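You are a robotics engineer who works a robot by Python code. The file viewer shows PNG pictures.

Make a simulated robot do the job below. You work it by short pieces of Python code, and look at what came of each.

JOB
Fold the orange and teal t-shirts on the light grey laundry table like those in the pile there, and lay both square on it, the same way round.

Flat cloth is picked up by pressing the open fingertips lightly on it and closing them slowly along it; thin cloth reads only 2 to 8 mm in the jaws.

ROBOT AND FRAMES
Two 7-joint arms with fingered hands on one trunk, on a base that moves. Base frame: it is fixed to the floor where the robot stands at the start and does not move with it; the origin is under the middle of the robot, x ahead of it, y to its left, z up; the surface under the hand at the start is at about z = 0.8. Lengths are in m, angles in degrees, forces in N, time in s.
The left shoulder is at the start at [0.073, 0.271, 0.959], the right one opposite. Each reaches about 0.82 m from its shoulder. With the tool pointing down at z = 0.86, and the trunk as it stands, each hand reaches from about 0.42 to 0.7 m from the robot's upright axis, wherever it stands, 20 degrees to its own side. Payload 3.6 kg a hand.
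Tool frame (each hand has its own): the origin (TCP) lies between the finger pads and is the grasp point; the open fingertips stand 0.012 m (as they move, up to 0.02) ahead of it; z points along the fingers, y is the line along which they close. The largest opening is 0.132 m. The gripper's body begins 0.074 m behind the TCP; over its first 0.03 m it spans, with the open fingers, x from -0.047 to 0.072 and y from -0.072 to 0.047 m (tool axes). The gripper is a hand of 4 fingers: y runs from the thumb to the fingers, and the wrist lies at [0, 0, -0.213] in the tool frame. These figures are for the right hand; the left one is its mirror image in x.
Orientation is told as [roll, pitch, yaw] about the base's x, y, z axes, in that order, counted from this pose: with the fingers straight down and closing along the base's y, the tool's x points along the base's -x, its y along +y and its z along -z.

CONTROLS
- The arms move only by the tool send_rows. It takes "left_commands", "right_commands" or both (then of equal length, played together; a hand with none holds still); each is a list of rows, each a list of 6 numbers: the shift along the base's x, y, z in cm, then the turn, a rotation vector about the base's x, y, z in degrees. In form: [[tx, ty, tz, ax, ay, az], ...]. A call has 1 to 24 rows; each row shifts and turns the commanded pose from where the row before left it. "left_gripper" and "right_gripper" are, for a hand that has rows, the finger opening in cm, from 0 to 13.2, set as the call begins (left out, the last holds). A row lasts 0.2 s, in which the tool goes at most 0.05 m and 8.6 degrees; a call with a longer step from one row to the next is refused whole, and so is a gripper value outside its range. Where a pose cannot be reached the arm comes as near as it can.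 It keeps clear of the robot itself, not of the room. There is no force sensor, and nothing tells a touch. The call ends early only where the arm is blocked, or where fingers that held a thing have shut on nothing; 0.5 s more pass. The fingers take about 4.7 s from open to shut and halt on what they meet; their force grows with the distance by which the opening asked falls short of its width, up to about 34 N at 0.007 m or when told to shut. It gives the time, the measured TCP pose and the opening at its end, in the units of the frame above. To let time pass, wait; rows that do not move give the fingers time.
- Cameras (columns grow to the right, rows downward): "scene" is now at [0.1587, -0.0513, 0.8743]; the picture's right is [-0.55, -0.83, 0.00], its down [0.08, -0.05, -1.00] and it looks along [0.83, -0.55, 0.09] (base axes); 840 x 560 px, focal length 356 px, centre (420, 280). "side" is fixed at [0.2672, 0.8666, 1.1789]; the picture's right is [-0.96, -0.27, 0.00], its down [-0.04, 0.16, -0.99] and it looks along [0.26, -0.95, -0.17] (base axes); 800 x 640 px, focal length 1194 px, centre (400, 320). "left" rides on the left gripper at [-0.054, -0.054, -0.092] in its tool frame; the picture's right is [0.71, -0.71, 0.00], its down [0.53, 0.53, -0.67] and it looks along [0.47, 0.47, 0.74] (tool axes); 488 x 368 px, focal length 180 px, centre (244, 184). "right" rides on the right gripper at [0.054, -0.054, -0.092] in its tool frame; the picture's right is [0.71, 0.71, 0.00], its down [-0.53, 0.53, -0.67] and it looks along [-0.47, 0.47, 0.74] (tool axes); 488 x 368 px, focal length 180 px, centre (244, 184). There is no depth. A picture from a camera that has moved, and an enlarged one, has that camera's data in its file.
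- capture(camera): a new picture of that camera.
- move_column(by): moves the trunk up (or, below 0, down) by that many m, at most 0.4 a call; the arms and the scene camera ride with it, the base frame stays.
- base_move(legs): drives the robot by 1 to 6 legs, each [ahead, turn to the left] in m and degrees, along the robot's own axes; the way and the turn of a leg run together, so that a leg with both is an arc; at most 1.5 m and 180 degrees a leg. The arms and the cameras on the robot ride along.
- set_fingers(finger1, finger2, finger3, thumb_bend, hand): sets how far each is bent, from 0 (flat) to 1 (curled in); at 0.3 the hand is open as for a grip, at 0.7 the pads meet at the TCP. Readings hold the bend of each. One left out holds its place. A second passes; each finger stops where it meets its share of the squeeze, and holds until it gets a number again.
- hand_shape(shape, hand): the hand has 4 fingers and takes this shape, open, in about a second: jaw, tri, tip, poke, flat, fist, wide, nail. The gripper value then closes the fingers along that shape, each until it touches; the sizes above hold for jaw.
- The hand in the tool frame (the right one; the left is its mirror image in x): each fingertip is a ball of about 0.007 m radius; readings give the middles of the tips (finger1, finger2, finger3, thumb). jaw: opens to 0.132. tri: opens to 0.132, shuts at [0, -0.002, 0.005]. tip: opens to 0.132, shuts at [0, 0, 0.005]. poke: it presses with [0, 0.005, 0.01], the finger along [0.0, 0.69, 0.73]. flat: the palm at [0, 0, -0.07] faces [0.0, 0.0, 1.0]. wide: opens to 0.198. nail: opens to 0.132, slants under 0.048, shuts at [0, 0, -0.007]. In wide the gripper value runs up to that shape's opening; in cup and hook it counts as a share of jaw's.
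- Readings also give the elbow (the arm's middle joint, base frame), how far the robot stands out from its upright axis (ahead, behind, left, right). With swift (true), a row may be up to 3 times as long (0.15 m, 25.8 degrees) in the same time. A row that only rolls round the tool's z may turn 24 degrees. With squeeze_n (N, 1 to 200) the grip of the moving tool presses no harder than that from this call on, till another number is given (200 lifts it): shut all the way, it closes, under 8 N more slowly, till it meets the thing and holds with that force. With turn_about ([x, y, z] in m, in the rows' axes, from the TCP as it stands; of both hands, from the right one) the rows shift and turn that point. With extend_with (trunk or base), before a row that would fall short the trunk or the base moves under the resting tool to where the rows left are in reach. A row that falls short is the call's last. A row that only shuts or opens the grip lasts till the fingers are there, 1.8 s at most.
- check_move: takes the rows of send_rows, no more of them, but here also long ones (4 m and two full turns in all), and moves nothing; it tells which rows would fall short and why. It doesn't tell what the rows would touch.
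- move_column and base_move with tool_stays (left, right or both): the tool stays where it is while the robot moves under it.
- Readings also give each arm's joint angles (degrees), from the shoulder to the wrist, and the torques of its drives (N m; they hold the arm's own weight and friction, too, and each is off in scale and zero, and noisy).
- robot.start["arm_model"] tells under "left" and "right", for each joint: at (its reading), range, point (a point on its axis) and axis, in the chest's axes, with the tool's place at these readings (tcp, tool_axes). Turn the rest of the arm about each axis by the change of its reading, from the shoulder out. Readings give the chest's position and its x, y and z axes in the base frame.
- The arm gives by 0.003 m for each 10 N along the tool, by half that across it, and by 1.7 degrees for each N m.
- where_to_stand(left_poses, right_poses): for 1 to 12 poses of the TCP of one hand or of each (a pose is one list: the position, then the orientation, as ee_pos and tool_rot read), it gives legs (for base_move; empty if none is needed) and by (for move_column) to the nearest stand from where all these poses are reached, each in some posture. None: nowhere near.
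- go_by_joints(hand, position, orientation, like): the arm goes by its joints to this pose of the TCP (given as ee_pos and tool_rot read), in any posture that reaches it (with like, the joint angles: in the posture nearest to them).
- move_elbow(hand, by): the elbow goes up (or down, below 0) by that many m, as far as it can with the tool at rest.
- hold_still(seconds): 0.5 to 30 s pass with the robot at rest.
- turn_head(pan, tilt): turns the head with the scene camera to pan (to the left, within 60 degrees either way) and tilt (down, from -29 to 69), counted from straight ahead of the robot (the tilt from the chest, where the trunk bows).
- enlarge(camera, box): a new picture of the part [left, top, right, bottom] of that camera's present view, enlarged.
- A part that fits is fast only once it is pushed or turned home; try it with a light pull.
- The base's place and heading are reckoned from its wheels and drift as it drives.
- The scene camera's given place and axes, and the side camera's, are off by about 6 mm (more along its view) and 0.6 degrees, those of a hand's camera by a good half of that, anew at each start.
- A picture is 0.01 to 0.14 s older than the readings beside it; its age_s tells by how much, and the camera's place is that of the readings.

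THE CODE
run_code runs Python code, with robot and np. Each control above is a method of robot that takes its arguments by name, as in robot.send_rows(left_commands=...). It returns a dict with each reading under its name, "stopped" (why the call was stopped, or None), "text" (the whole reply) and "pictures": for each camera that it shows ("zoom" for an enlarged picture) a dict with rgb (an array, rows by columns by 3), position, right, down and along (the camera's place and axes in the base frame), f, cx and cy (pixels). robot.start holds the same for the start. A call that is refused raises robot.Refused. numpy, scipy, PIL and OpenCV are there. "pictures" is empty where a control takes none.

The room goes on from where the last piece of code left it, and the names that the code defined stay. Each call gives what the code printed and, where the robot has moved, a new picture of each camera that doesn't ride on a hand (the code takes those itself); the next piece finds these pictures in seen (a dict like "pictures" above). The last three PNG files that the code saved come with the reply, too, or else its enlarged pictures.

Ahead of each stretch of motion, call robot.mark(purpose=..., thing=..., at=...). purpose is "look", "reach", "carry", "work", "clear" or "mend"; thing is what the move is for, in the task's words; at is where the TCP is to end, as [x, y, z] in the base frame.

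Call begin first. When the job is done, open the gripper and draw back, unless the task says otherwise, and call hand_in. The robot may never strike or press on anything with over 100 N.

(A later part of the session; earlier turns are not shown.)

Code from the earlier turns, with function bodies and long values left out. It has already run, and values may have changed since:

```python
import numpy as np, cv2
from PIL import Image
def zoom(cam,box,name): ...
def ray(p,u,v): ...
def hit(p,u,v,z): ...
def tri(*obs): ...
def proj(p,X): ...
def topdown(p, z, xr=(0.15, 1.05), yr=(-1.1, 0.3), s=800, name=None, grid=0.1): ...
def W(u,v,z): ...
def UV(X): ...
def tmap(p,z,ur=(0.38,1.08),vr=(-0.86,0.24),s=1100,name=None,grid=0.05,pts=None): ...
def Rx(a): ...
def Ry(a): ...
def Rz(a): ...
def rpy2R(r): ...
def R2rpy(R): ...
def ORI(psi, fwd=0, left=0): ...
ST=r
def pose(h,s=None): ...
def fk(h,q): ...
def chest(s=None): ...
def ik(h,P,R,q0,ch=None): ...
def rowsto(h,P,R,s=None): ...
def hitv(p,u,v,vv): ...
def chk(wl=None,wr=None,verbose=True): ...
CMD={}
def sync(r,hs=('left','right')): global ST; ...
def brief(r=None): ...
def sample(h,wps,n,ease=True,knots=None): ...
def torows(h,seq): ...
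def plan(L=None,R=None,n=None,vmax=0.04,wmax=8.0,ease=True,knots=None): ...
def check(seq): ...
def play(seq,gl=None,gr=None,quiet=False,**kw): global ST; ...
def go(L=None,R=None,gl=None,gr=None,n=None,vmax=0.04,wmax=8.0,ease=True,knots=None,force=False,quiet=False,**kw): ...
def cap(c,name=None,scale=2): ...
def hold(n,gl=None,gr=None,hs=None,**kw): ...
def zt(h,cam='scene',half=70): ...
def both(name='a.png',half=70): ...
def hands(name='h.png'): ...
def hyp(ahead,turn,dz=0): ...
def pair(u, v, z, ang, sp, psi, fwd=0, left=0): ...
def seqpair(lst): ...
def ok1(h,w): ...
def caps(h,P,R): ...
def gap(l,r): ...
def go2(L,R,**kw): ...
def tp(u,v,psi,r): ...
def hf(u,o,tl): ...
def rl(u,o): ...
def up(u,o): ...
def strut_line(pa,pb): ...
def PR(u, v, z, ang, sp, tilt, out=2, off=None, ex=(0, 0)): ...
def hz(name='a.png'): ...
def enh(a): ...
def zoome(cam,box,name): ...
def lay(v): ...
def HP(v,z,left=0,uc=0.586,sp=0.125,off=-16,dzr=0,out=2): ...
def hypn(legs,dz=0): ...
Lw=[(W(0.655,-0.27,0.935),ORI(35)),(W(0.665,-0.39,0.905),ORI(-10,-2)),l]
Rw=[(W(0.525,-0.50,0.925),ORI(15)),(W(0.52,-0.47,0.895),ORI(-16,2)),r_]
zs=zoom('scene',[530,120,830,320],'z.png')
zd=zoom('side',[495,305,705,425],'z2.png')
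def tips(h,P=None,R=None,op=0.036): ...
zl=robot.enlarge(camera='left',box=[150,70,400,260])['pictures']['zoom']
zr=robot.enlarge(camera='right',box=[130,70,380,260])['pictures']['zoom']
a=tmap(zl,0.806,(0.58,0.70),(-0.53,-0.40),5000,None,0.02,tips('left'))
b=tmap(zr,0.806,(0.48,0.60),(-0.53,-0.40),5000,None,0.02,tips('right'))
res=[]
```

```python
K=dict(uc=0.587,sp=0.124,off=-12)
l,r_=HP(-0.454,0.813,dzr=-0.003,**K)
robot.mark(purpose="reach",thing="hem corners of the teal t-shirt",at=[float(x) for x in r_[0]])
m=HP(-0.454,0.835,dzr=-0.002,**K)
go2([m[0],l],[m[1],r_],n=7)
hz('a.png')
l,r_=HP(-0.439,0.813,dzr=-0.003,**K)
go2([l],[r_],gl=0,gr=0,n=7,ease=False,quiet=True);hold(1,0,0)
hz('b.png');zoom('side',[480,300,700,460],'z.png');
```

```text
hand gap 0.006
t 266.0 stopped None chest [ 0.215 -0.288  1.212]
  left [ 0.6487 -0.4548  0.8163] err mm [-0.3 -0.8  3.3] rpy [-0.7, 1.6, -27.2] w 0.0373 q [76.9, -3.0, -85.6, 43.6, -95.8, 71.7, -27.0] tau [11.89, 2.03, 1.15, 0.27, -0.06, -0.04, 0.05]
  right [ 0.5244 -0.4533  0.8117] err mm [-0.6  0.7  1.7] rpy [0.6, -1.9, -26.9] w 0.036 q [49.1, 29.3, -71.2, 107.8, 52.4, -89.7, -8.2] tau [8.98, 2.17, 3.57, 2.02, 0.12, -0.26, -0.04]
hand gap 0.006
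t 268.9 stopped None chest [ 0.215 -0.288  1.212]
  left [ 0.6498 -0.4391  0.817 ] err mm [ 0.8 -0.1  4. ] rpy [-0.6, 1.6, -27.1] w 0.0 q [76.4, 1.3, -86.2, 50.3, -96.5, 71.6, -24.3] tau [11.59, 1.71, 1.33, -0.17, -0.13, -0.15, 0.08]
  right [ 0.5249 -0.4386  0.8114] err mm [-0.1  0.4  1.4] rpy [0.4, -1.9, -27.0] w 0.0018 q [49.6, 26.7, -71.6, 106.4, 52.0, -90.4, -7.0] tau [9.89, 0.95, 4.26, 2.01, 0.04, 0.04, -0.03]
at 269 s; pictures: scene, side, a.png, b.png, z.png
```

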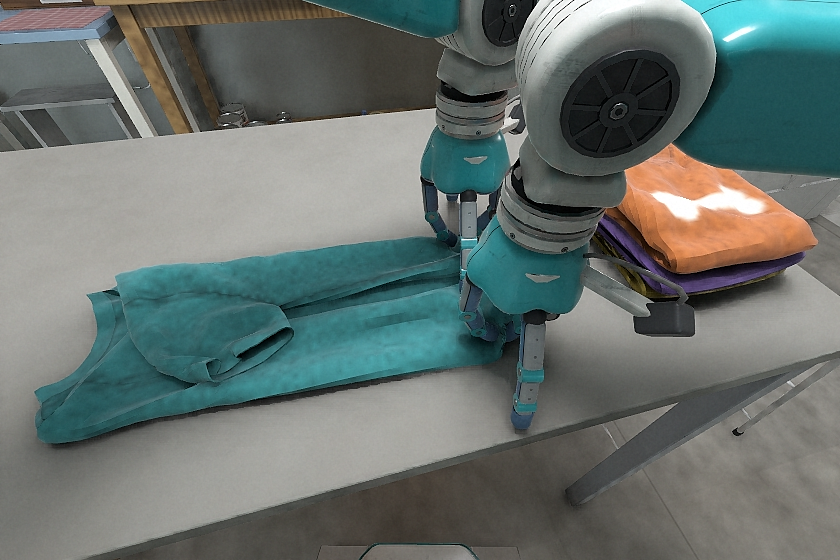

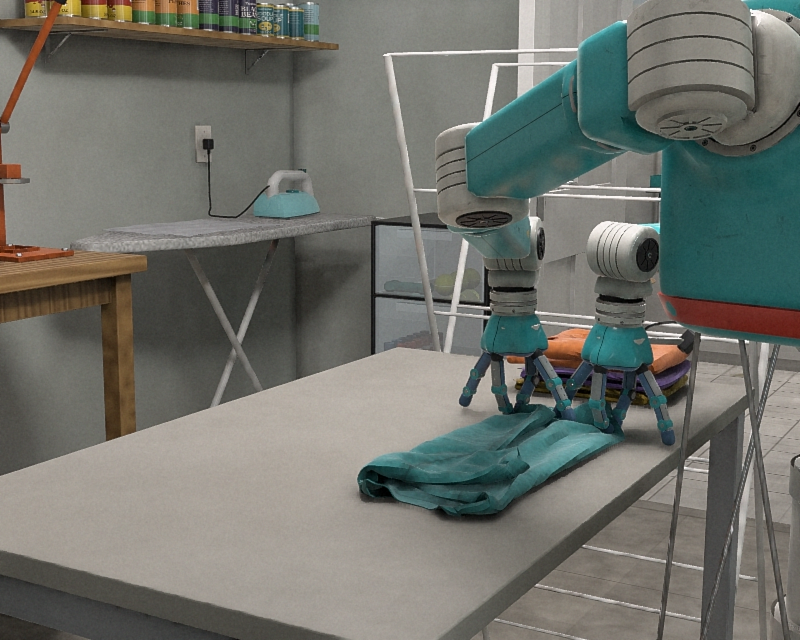

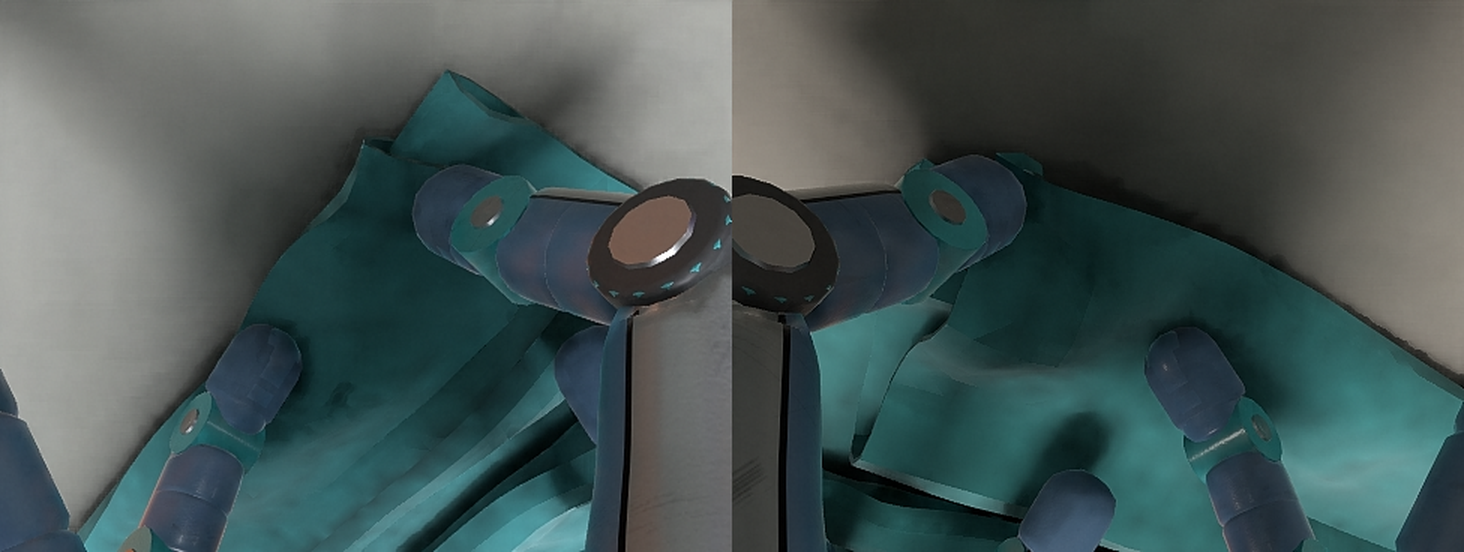

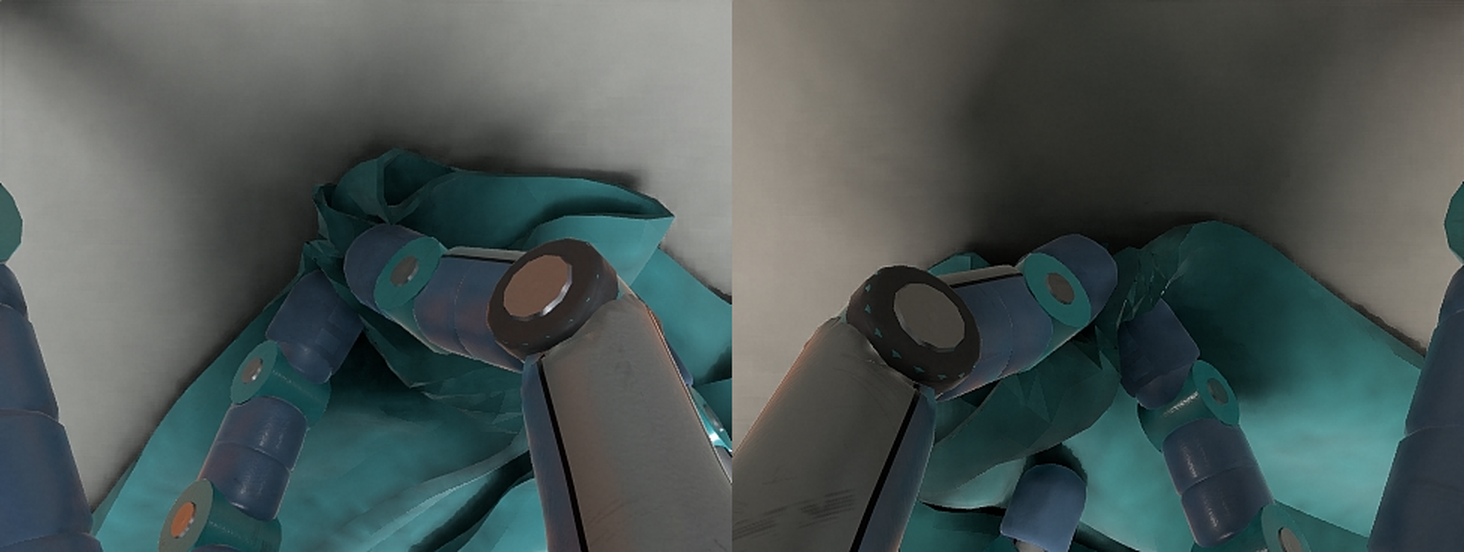

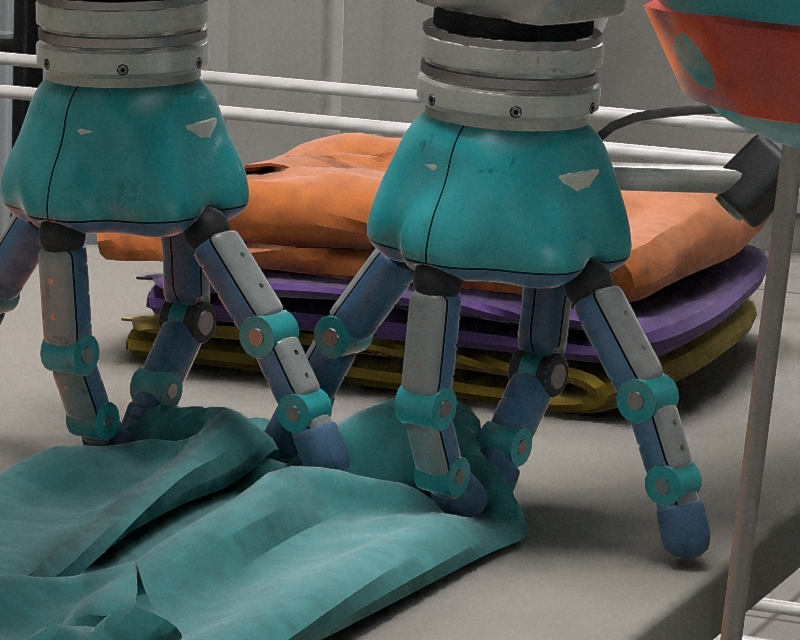

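```python
pts=[HP(-0.441,0.84,0,**K),HP(-0.452,0.885,-5,**K)]
robot.mark(purpose="work",thing="fold the teal t-shirt in half",at=[float(x) for x in HP(-0.29,0.85,-12,**K)[1][0]])
go2(*seqpair(pts),n=7)
hz('b.png');zoom('side',[470,290,690,466],'z.png');hl,hr=hands('h.png')
```

```text
hand gap 0.006
t 271.0 stopped None chest [ 0.216 -0.288  1.212]
  left [ 0.6491 -0.451   0.8848] err mm [ 0.1  1.  -0.2] rpy [-5.3, 0.9, -26.9] w 0.0 q [81.3, 8.1, -81.8, 62.5, -94.4, 73.2, -18.9] tau [16.37, 3.02, 4.17, 0.4, 0.08, -0.02, 0.11]
  right [ 0.5251 -0.4522  0.8845] err mm [ 0.1 -0.2 -0.5] rpy [-4.6, -2.9, -26.9] w 0.0018 q [59.2, 29.1, -70.2, 113.6, 61.5, -99.6, -0.3] tau [11.57, 1.24, 5.45, 1.87, -0.02, -0.25, -0.06]
at 271 s; pictures: scene, side, b.png, z.png, h.png
```

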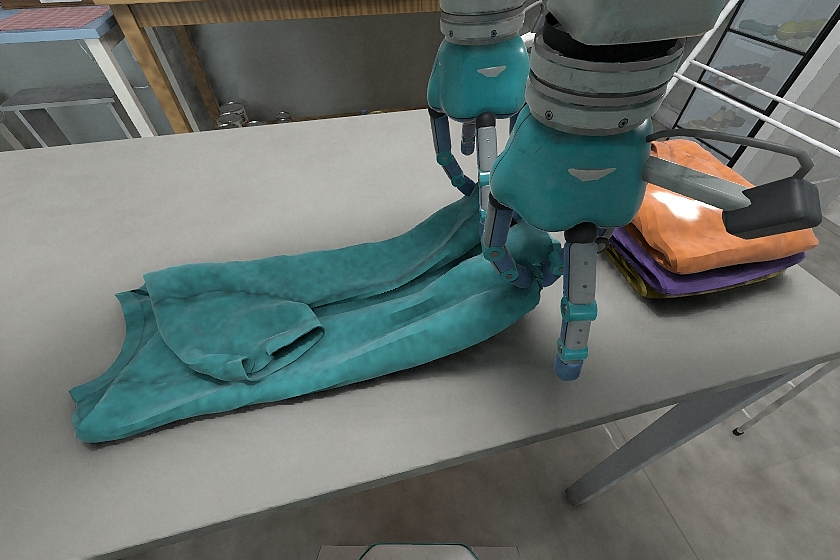

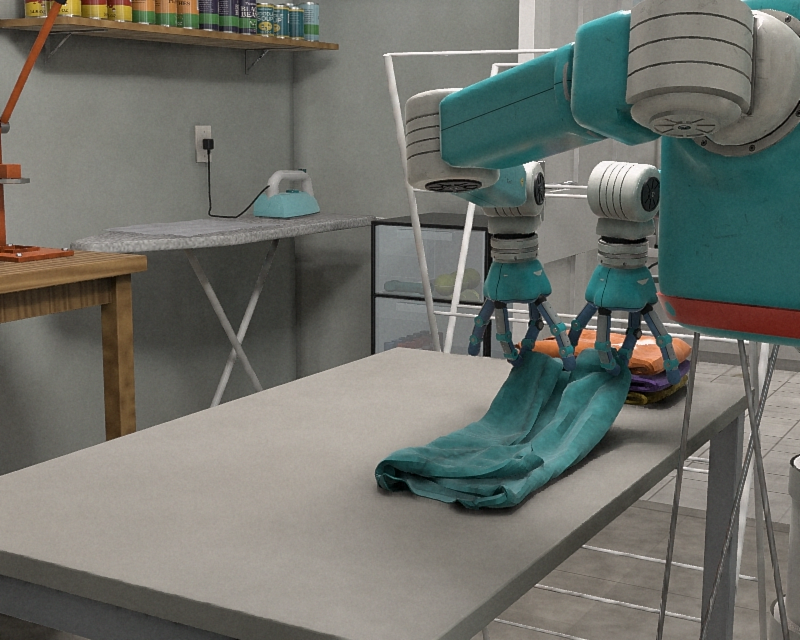

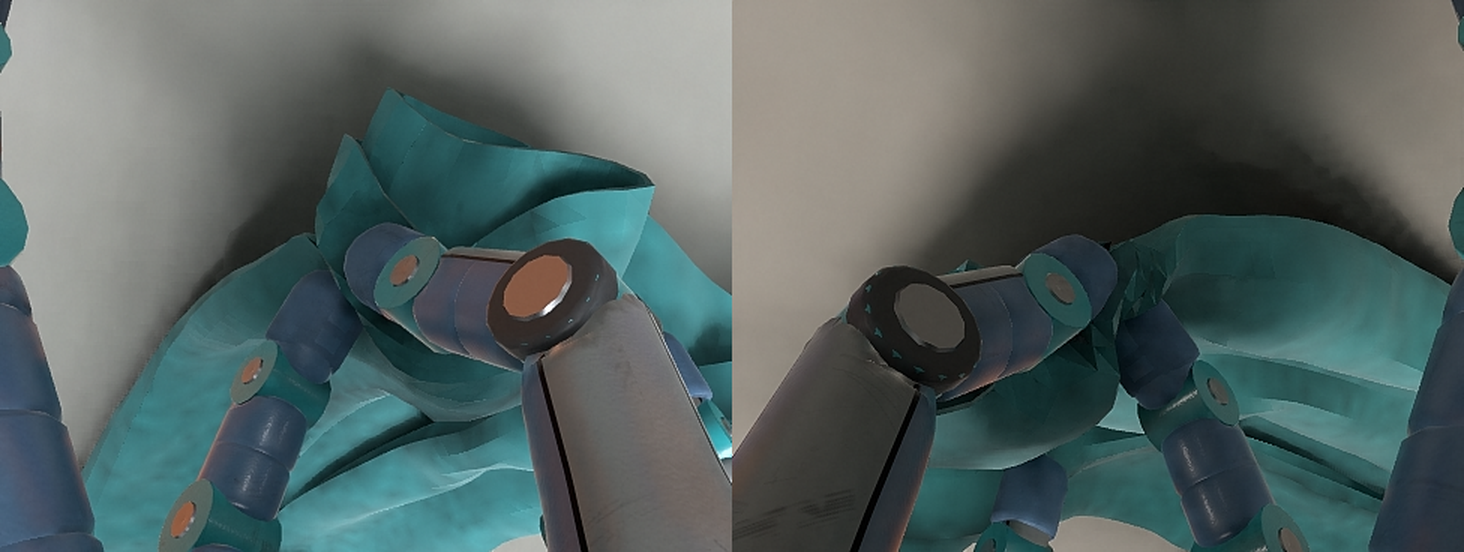

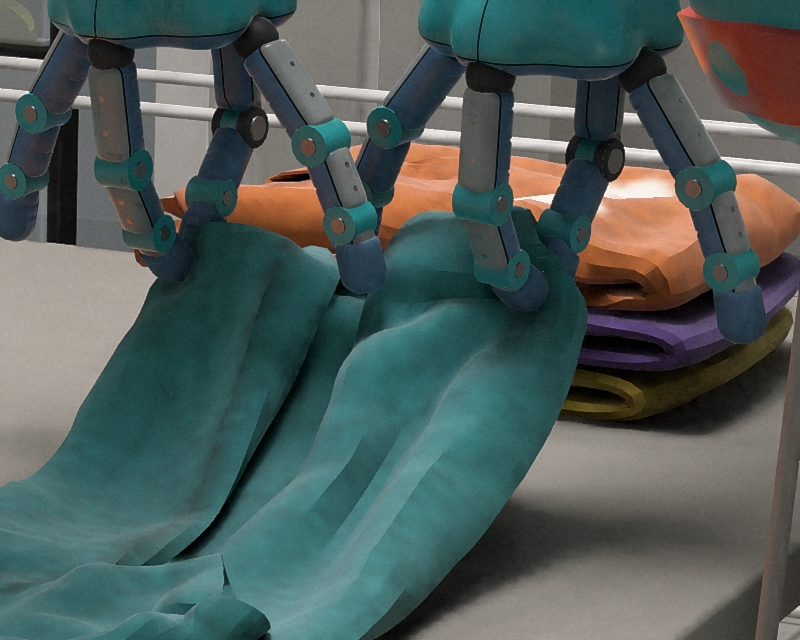

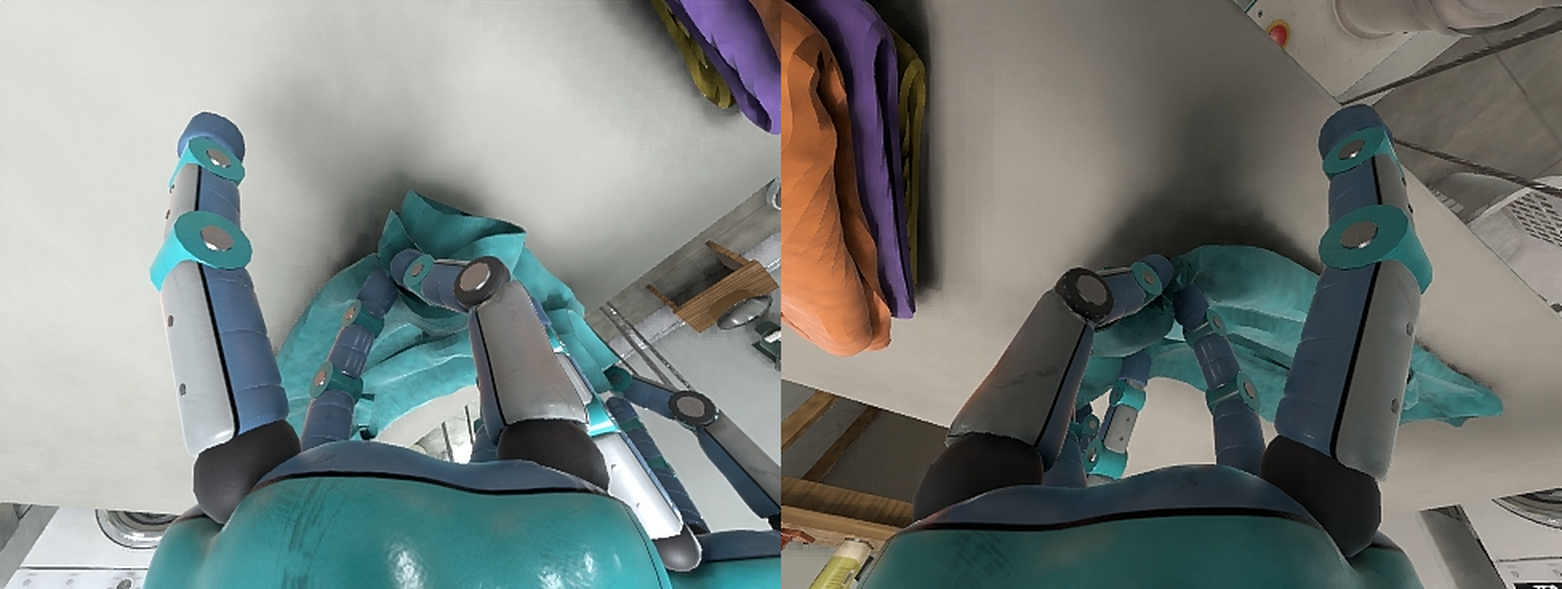

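```python
pts=[HP(-0.478,0.96,-12,**K),HP(-0.485,1.045,-15,**K)]
go2(*seqpair(pts),n=10)
p=cap('scene');tmap(p,0.808,(0.45,0.80),(-0.62,-0.1),2400,'m.png');zoom('side',[400,240,700,480],'z.png');hl,hr=hands('h.png')
```

```text
hand gap 0.006
t 273.6 stopped None chest [ 0.216 -0.288  1.212]
  left [ 0.6494 -0.4844  1.045 ] err mm [0.4 0.6 0. ] rpy [-14.9, -0.9, -26.6] w 0.0 q [92.0, 14.5, -69.6, 69.9, -87.6, 78.5, -15.5] tau [16.01, 4.05, 4.81, 0.13, 0.05, -0.17, 0.02]
  right [ 0.5259 -0.4847  1.045 ] err mm [0.9 0.3 0. ] rpy [-14.3, -5.0, -26.7] w 0.0016 q [93.3, 39.2, -77.0, 119.1, 93.3, -98.7, 7.3] tau [12.57, 3.2, 5.89, -0.74, 0.07, -0.33, -0.08]
at 274 s; pictures: scene, side, m.png, z.png, h.png
```

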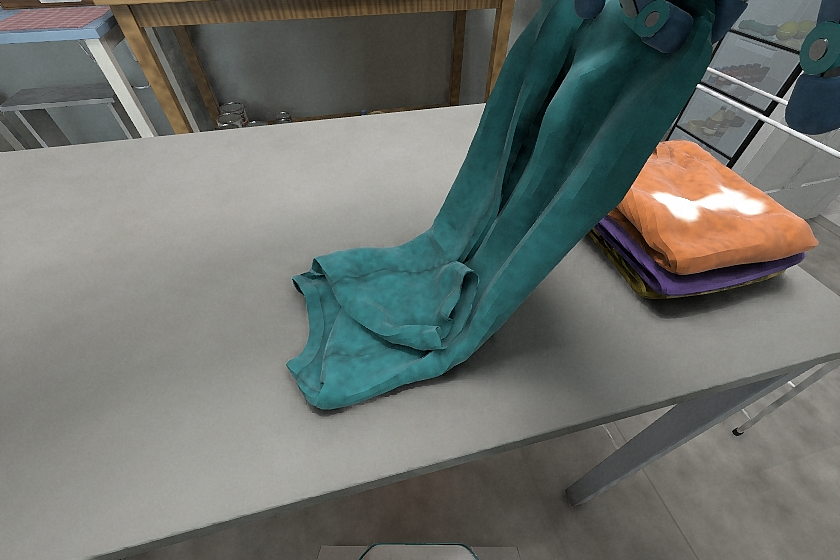

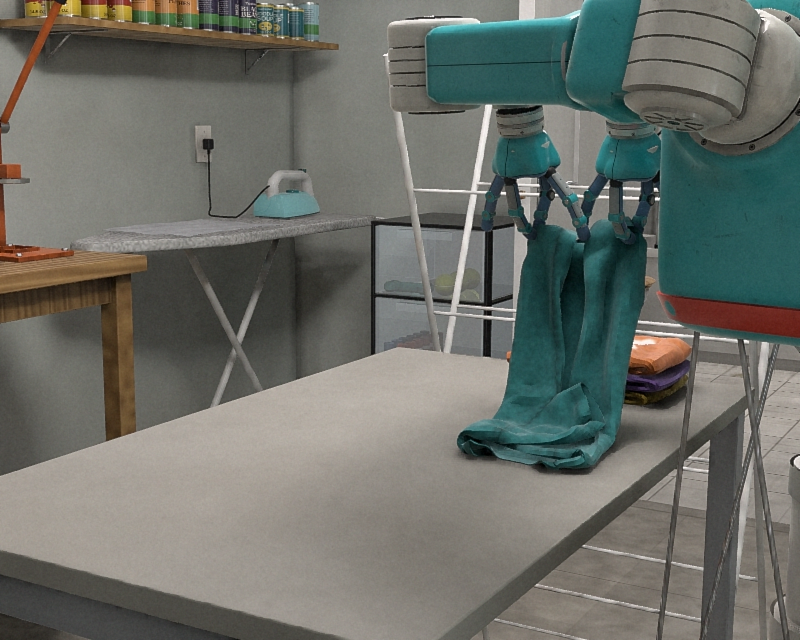

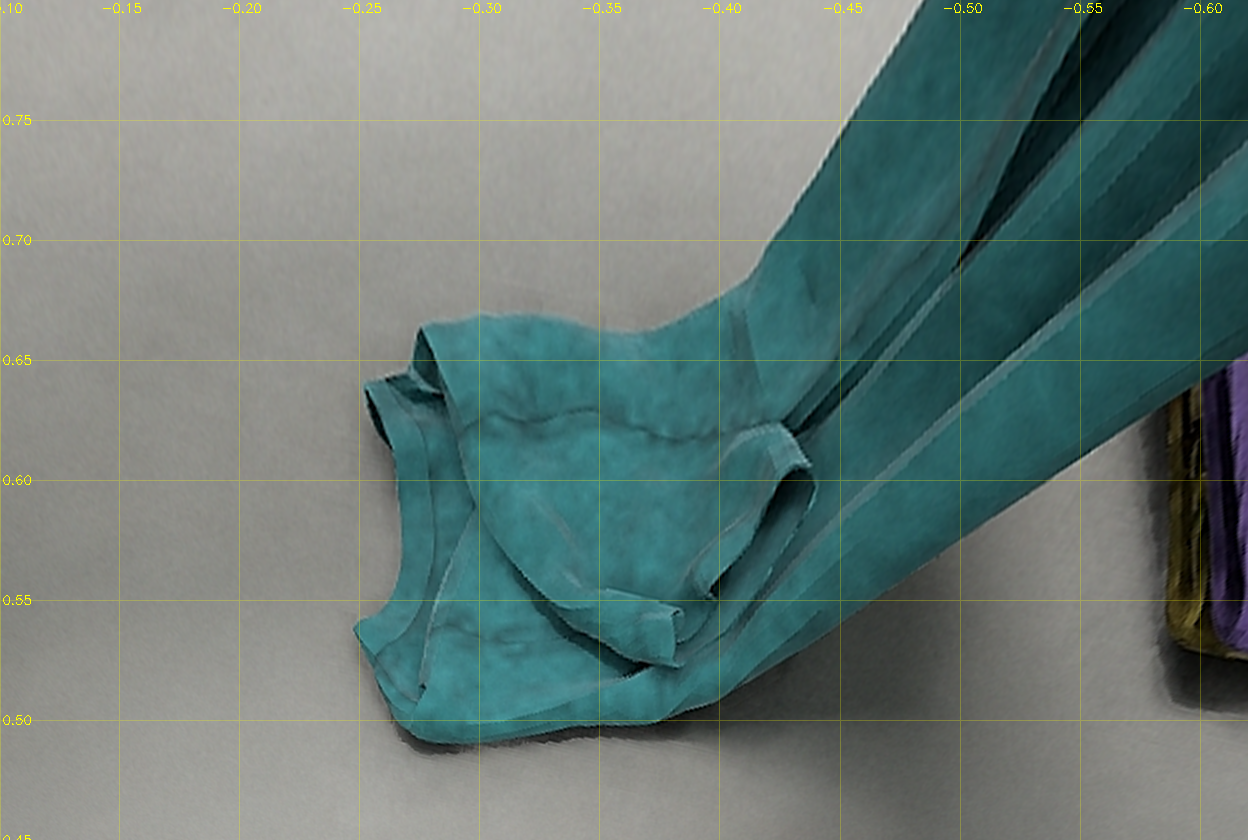

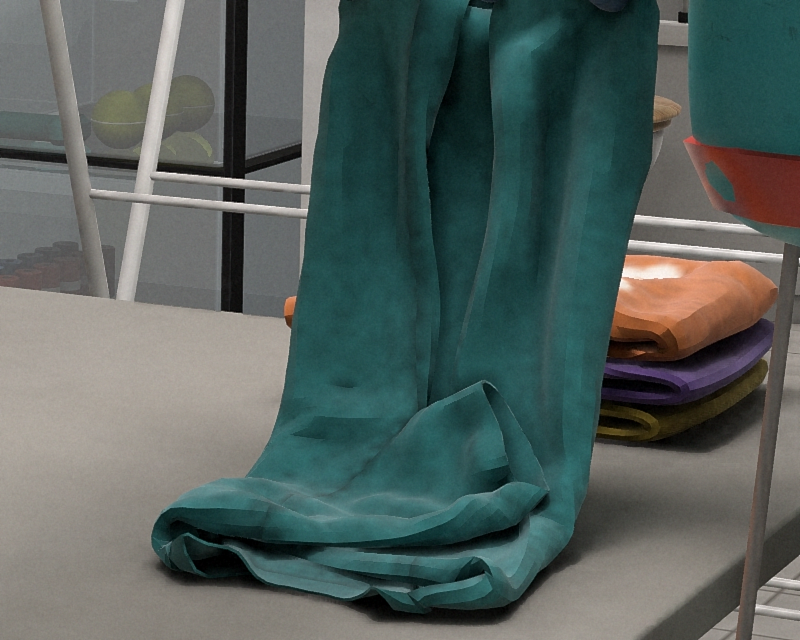

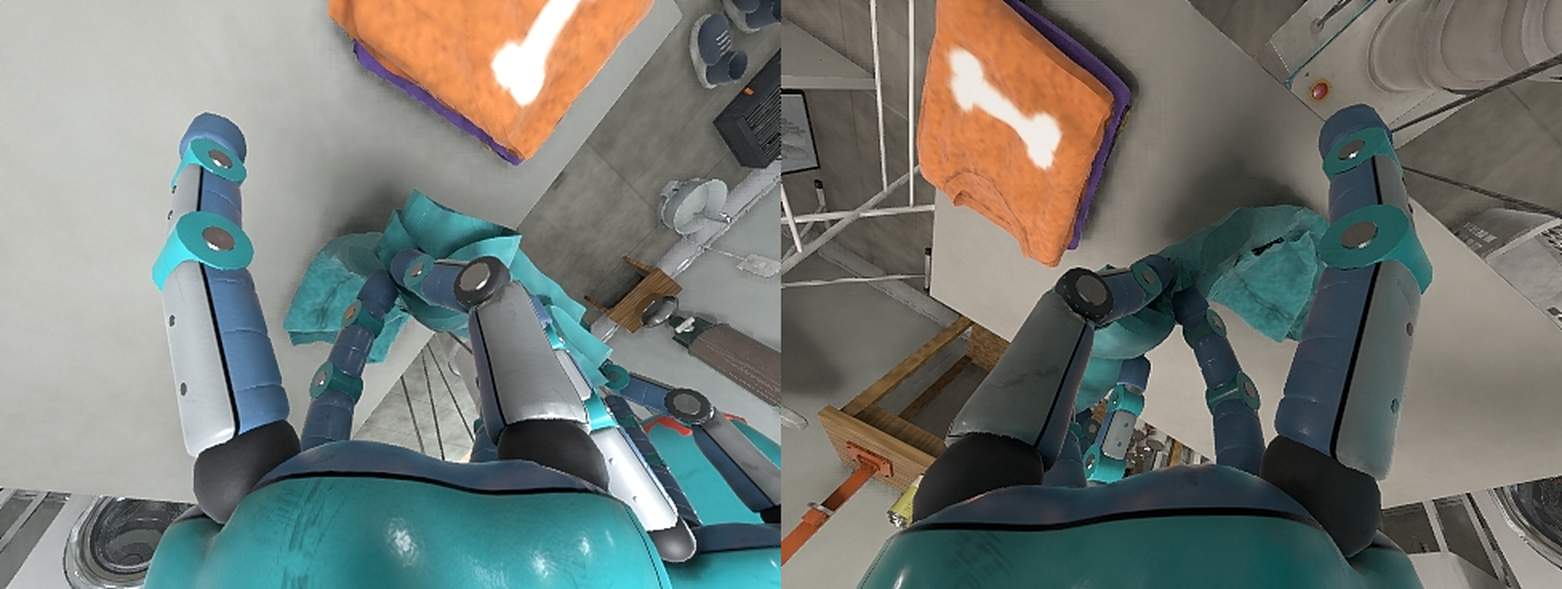

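```python
def K2(uc): return dict(uc=uc,sp=0.126,off=-12)
pts=[HP(-0.492,0.997,-13,**K2(0.586)),HP(-0.468,0.97,-12,**K2(0.584)),HP(-0.405,0.95,-12,**K2(0.581)),HP(-0.337,0.905,-12,**K2(0.578)),HP(-0.297,0.853,-12,**K2(0.577))]
go2(*seqpair(pts),n=18)
p=cap('scene');tmap(p,0.815,(0.45,0.80),(-0.62,-0.1),2400,'m.png');zoom('side',[420,330,660,500],'z.png');hl,hr=hands('h.png')
```

```text
hand gap 0.006
t 278.1 stopped None chest [ 0.216 -0.288  1.212]
  left [ 0.6408 -0.2961  0.8535] err mm [0.8 0.9 0.5] rpy [-12.5, -0.5, -26.7] w 0.0 q [67.9, 39.2, -82.7, 99.8, -104.3, 63.0, -13.5] tau [13.65, 4.17, 4.87, 1.21, -0.07, -0.22, 0.11]
  right [ 0.5143 -0.2967  0.8525] err mm [ 0.3  0.3 -0.5] rpy [-11.4, -4.2, -26.6] w 0.0016 q [80.3, -1.1, -90.7, 86.5, 74.1, -87.5, 14.2] tau [11.27, 1.51, 5.65, 1.31, 0.02, -0.17, -0.01]
at 278 s; pictures: scene, side, m.png, z.png, h.png
```

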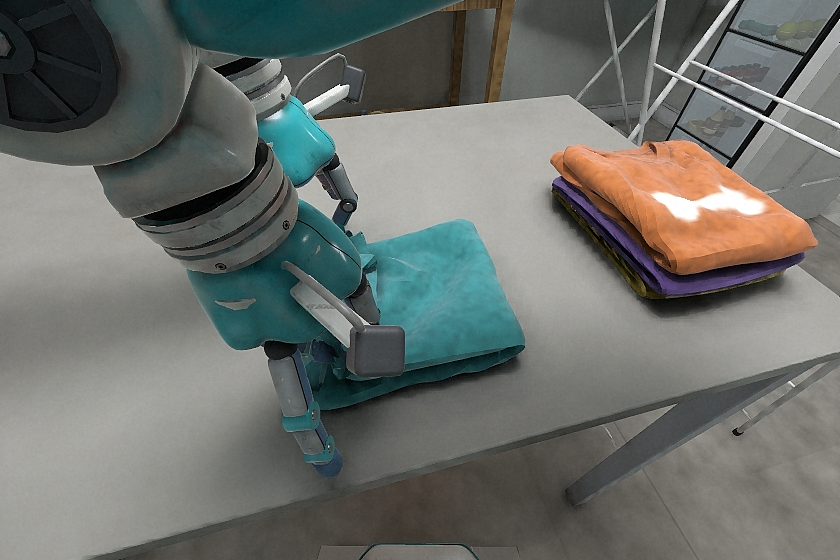

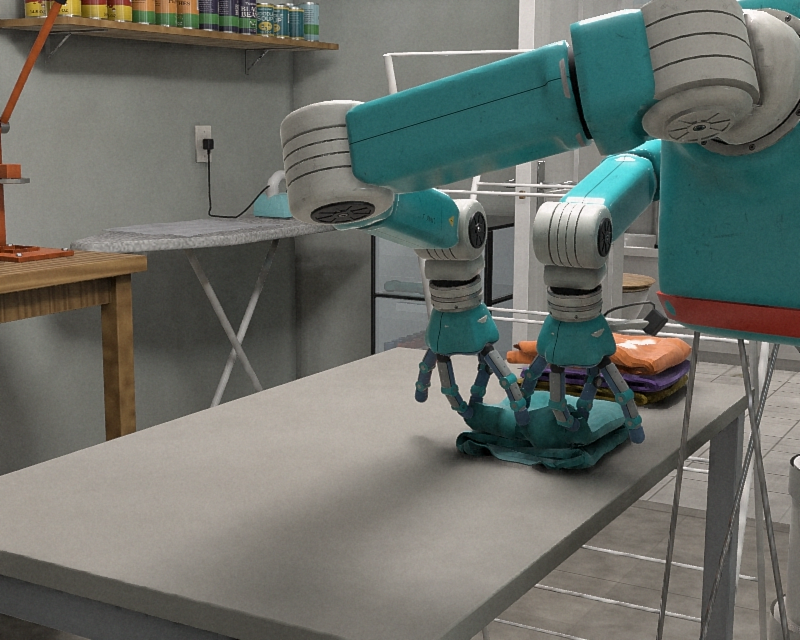

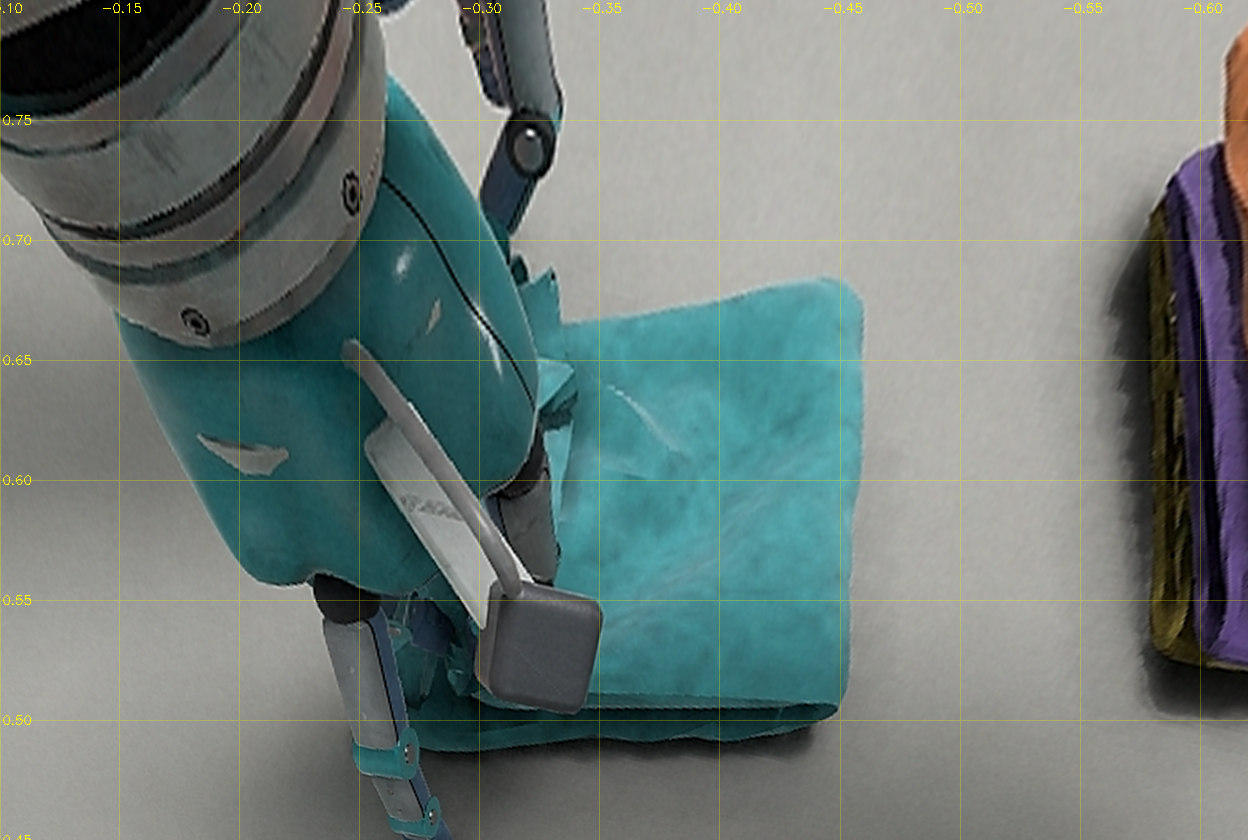

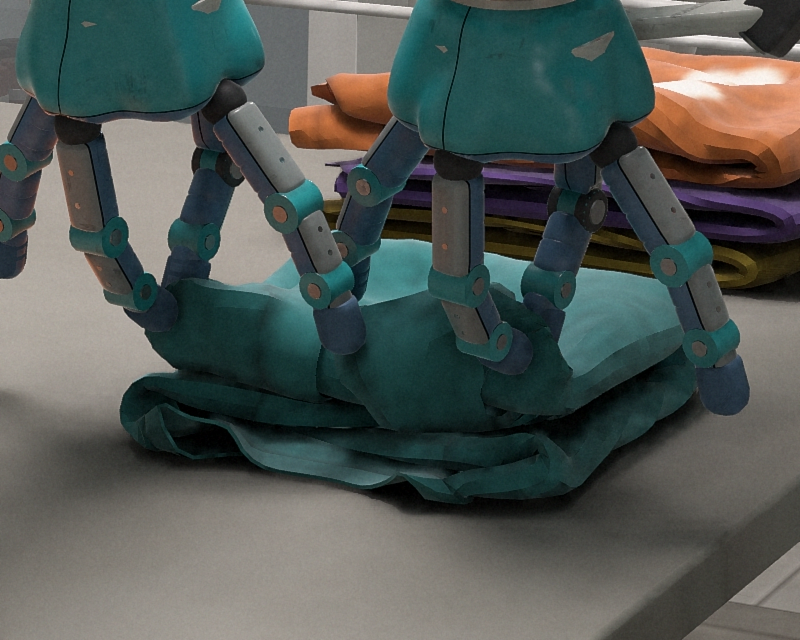

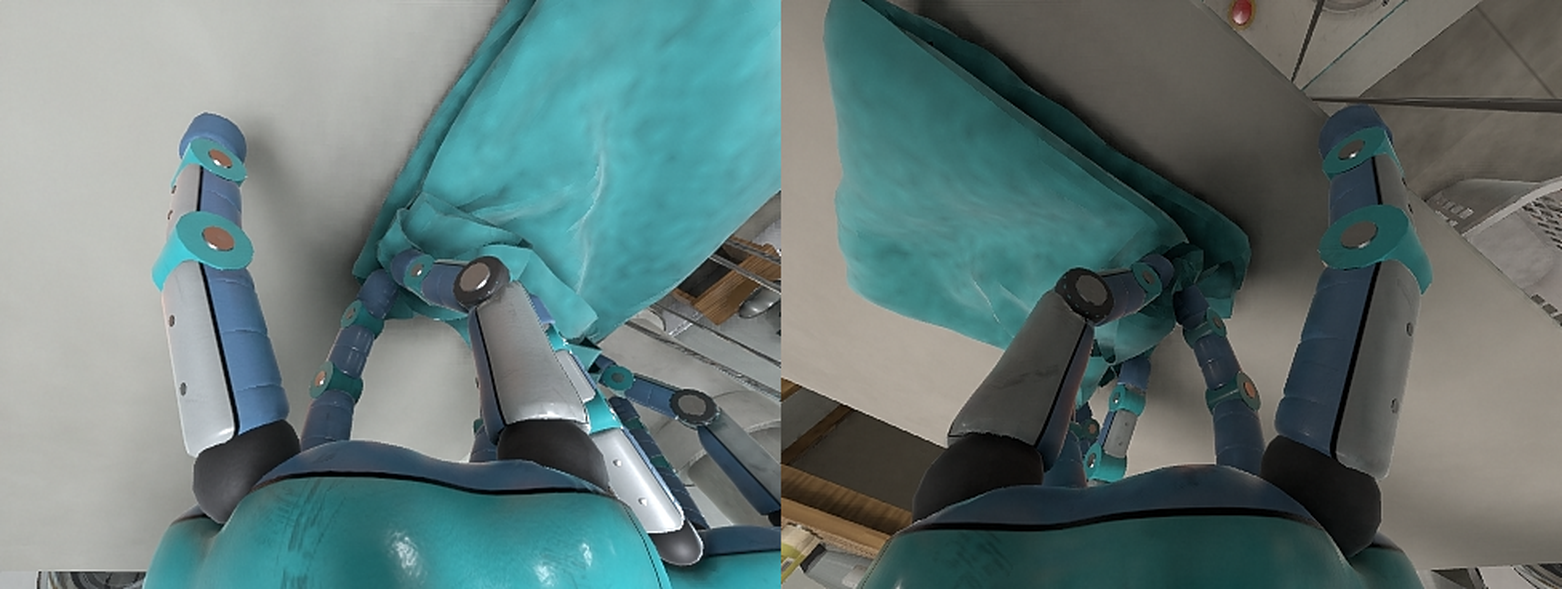

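```python
K3=dict(uc=0.577,sp=0.128,off=-12)
pts=[HP(-0.273,0.843,-2,**K3),HP(-0.240,0.839,8,**K3)]
go2(*seqpair(pts),gl=3,gr=3,n=9,quiet=True)
hl,hr=hands('h.png');zoom('side',[420,330,660,500],'z0.png')
K3=dict(uc=0.580,sp=0.129,off=-14)
pts=[HP(-0.233,0.868,8,**K3),HP(-0.275,0.92,8,**K3)]
robot.mark(purpose="clear",thing="teal t-shirt",at=[float(x) for x in pts[-1][1][0]])
go2(*seqpair(pts),n=6)
zoom('side',[420,330,660,500],'z.png');hl,hr=hands('h.png')
```

```text
hand gap 0.007
hand gap 0.009
t 282.3 stopped None chest [ 0.216 -0.288  1.212]
  left [ 0.6452 -0.2748  0.9204] err mm [0.7 0.2 0.4] rpy [7.1, 3.9, -28.9] w 0.0301 q [80.6, 34.4, -84.0, 96.2, -93.5, 84.9, -13.1] tau [14.55, 3.62, 4.85, 0.51, -0.1, -0.04, 0.04]
  right [ 0.5156 -0.2745  0.9195] err mm [ 0.1  0.5 -0.5] rpy [8.2, 0.2, -28.8] w 0.0291 q [79.9, 10.8, -80.7, 101.7, 74.3, -77.9, 17.1] tau [11.66, 1.28, 6.01, 0.97, 0.06, -0.05, -0.01]
at 282 s; pictures: scene, side, z0.png, z.png, h.png
```

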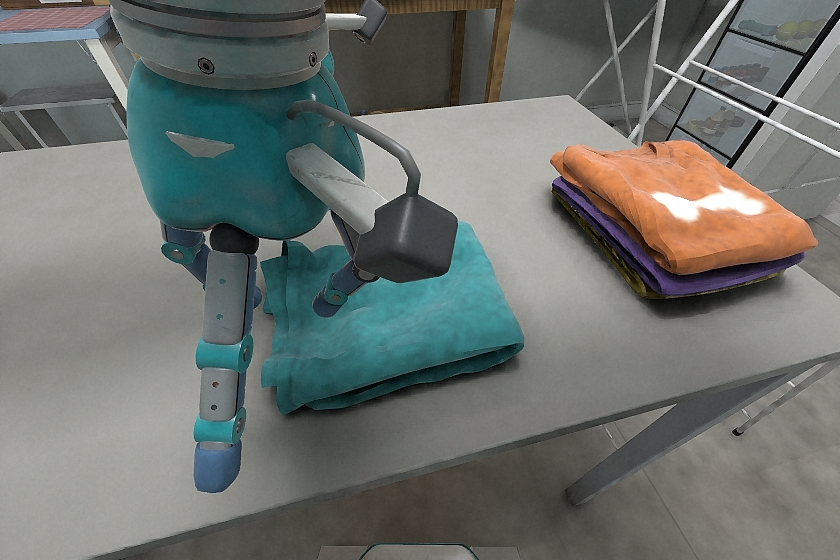

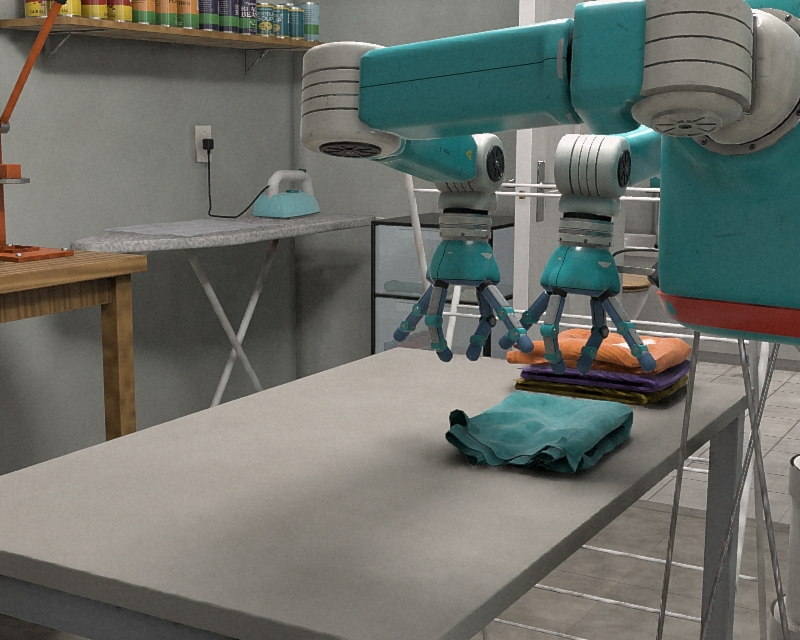

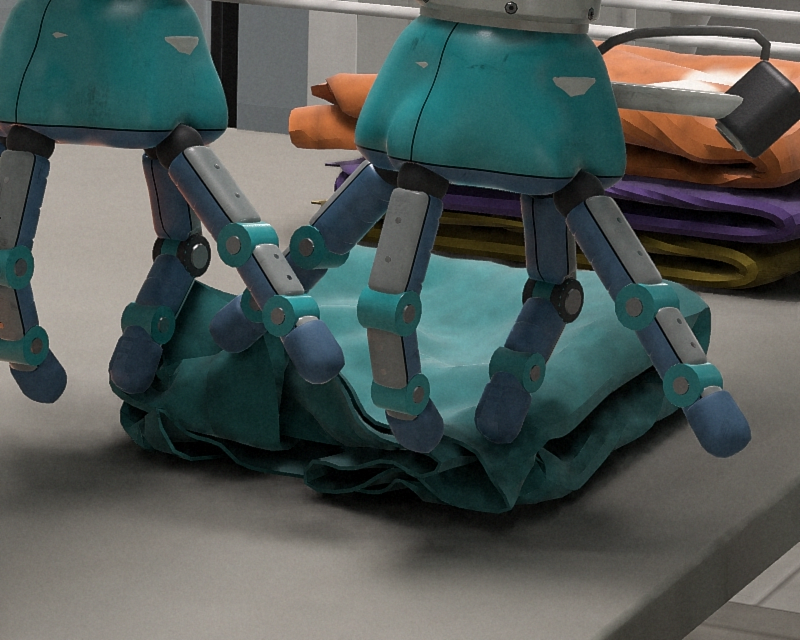

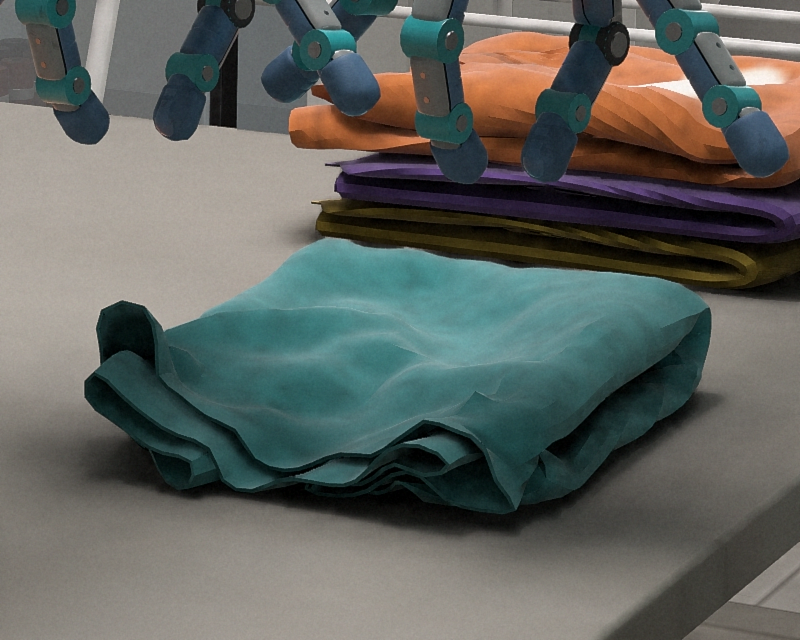

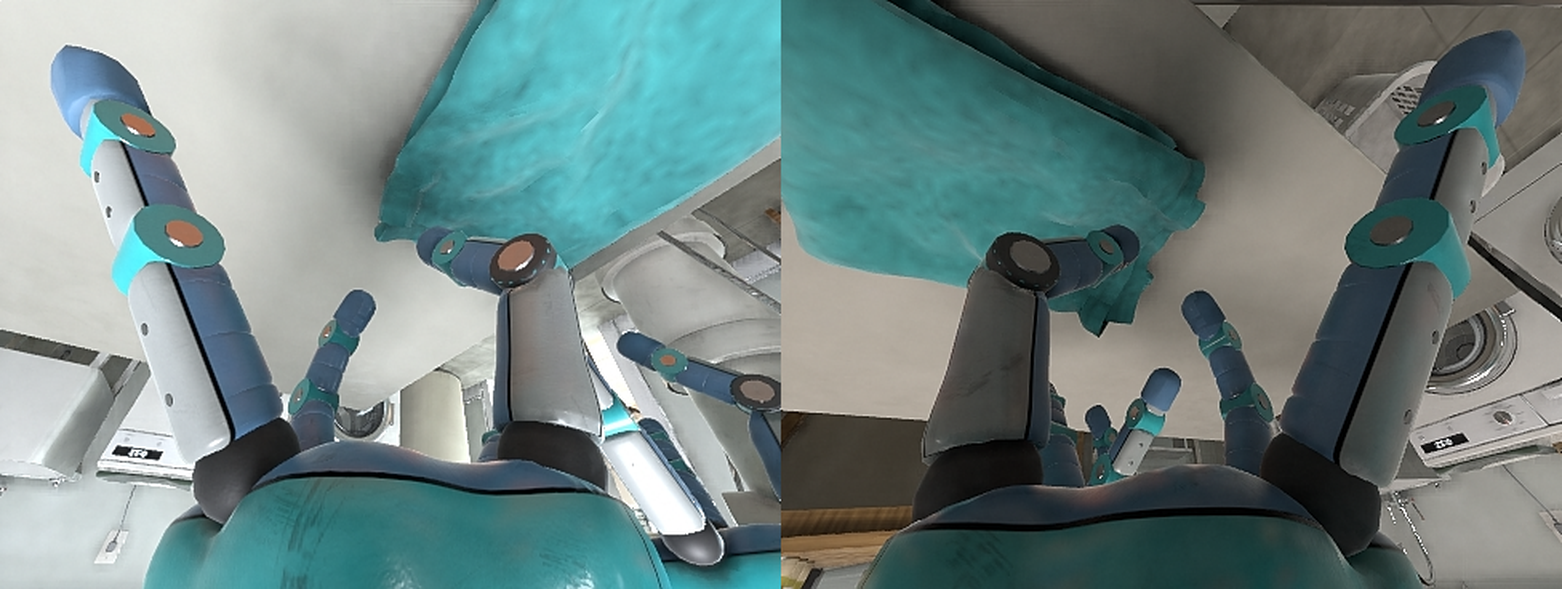

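```python
p=cap('scene')
a=tmap(p,0.82,(0.45,0.72),(-0.50,-0.2),2200);b=tmap(hl,0.82,(0.45,0.72),(-0.50,-0.2),2200);c=tmap(hr,0.82,(0.45,0.72),(-0.50,-0.2),2200)
Image.fromarray(np.hstack([a,b,c])).save('m.png')
zs=zoom('scene',[245,205,545,425],'z.png');zd=zoom('side',[430,370,650,490],'z2.png')
```

```text
at 282 s; pictures: m.png, z.png, z2.png
```

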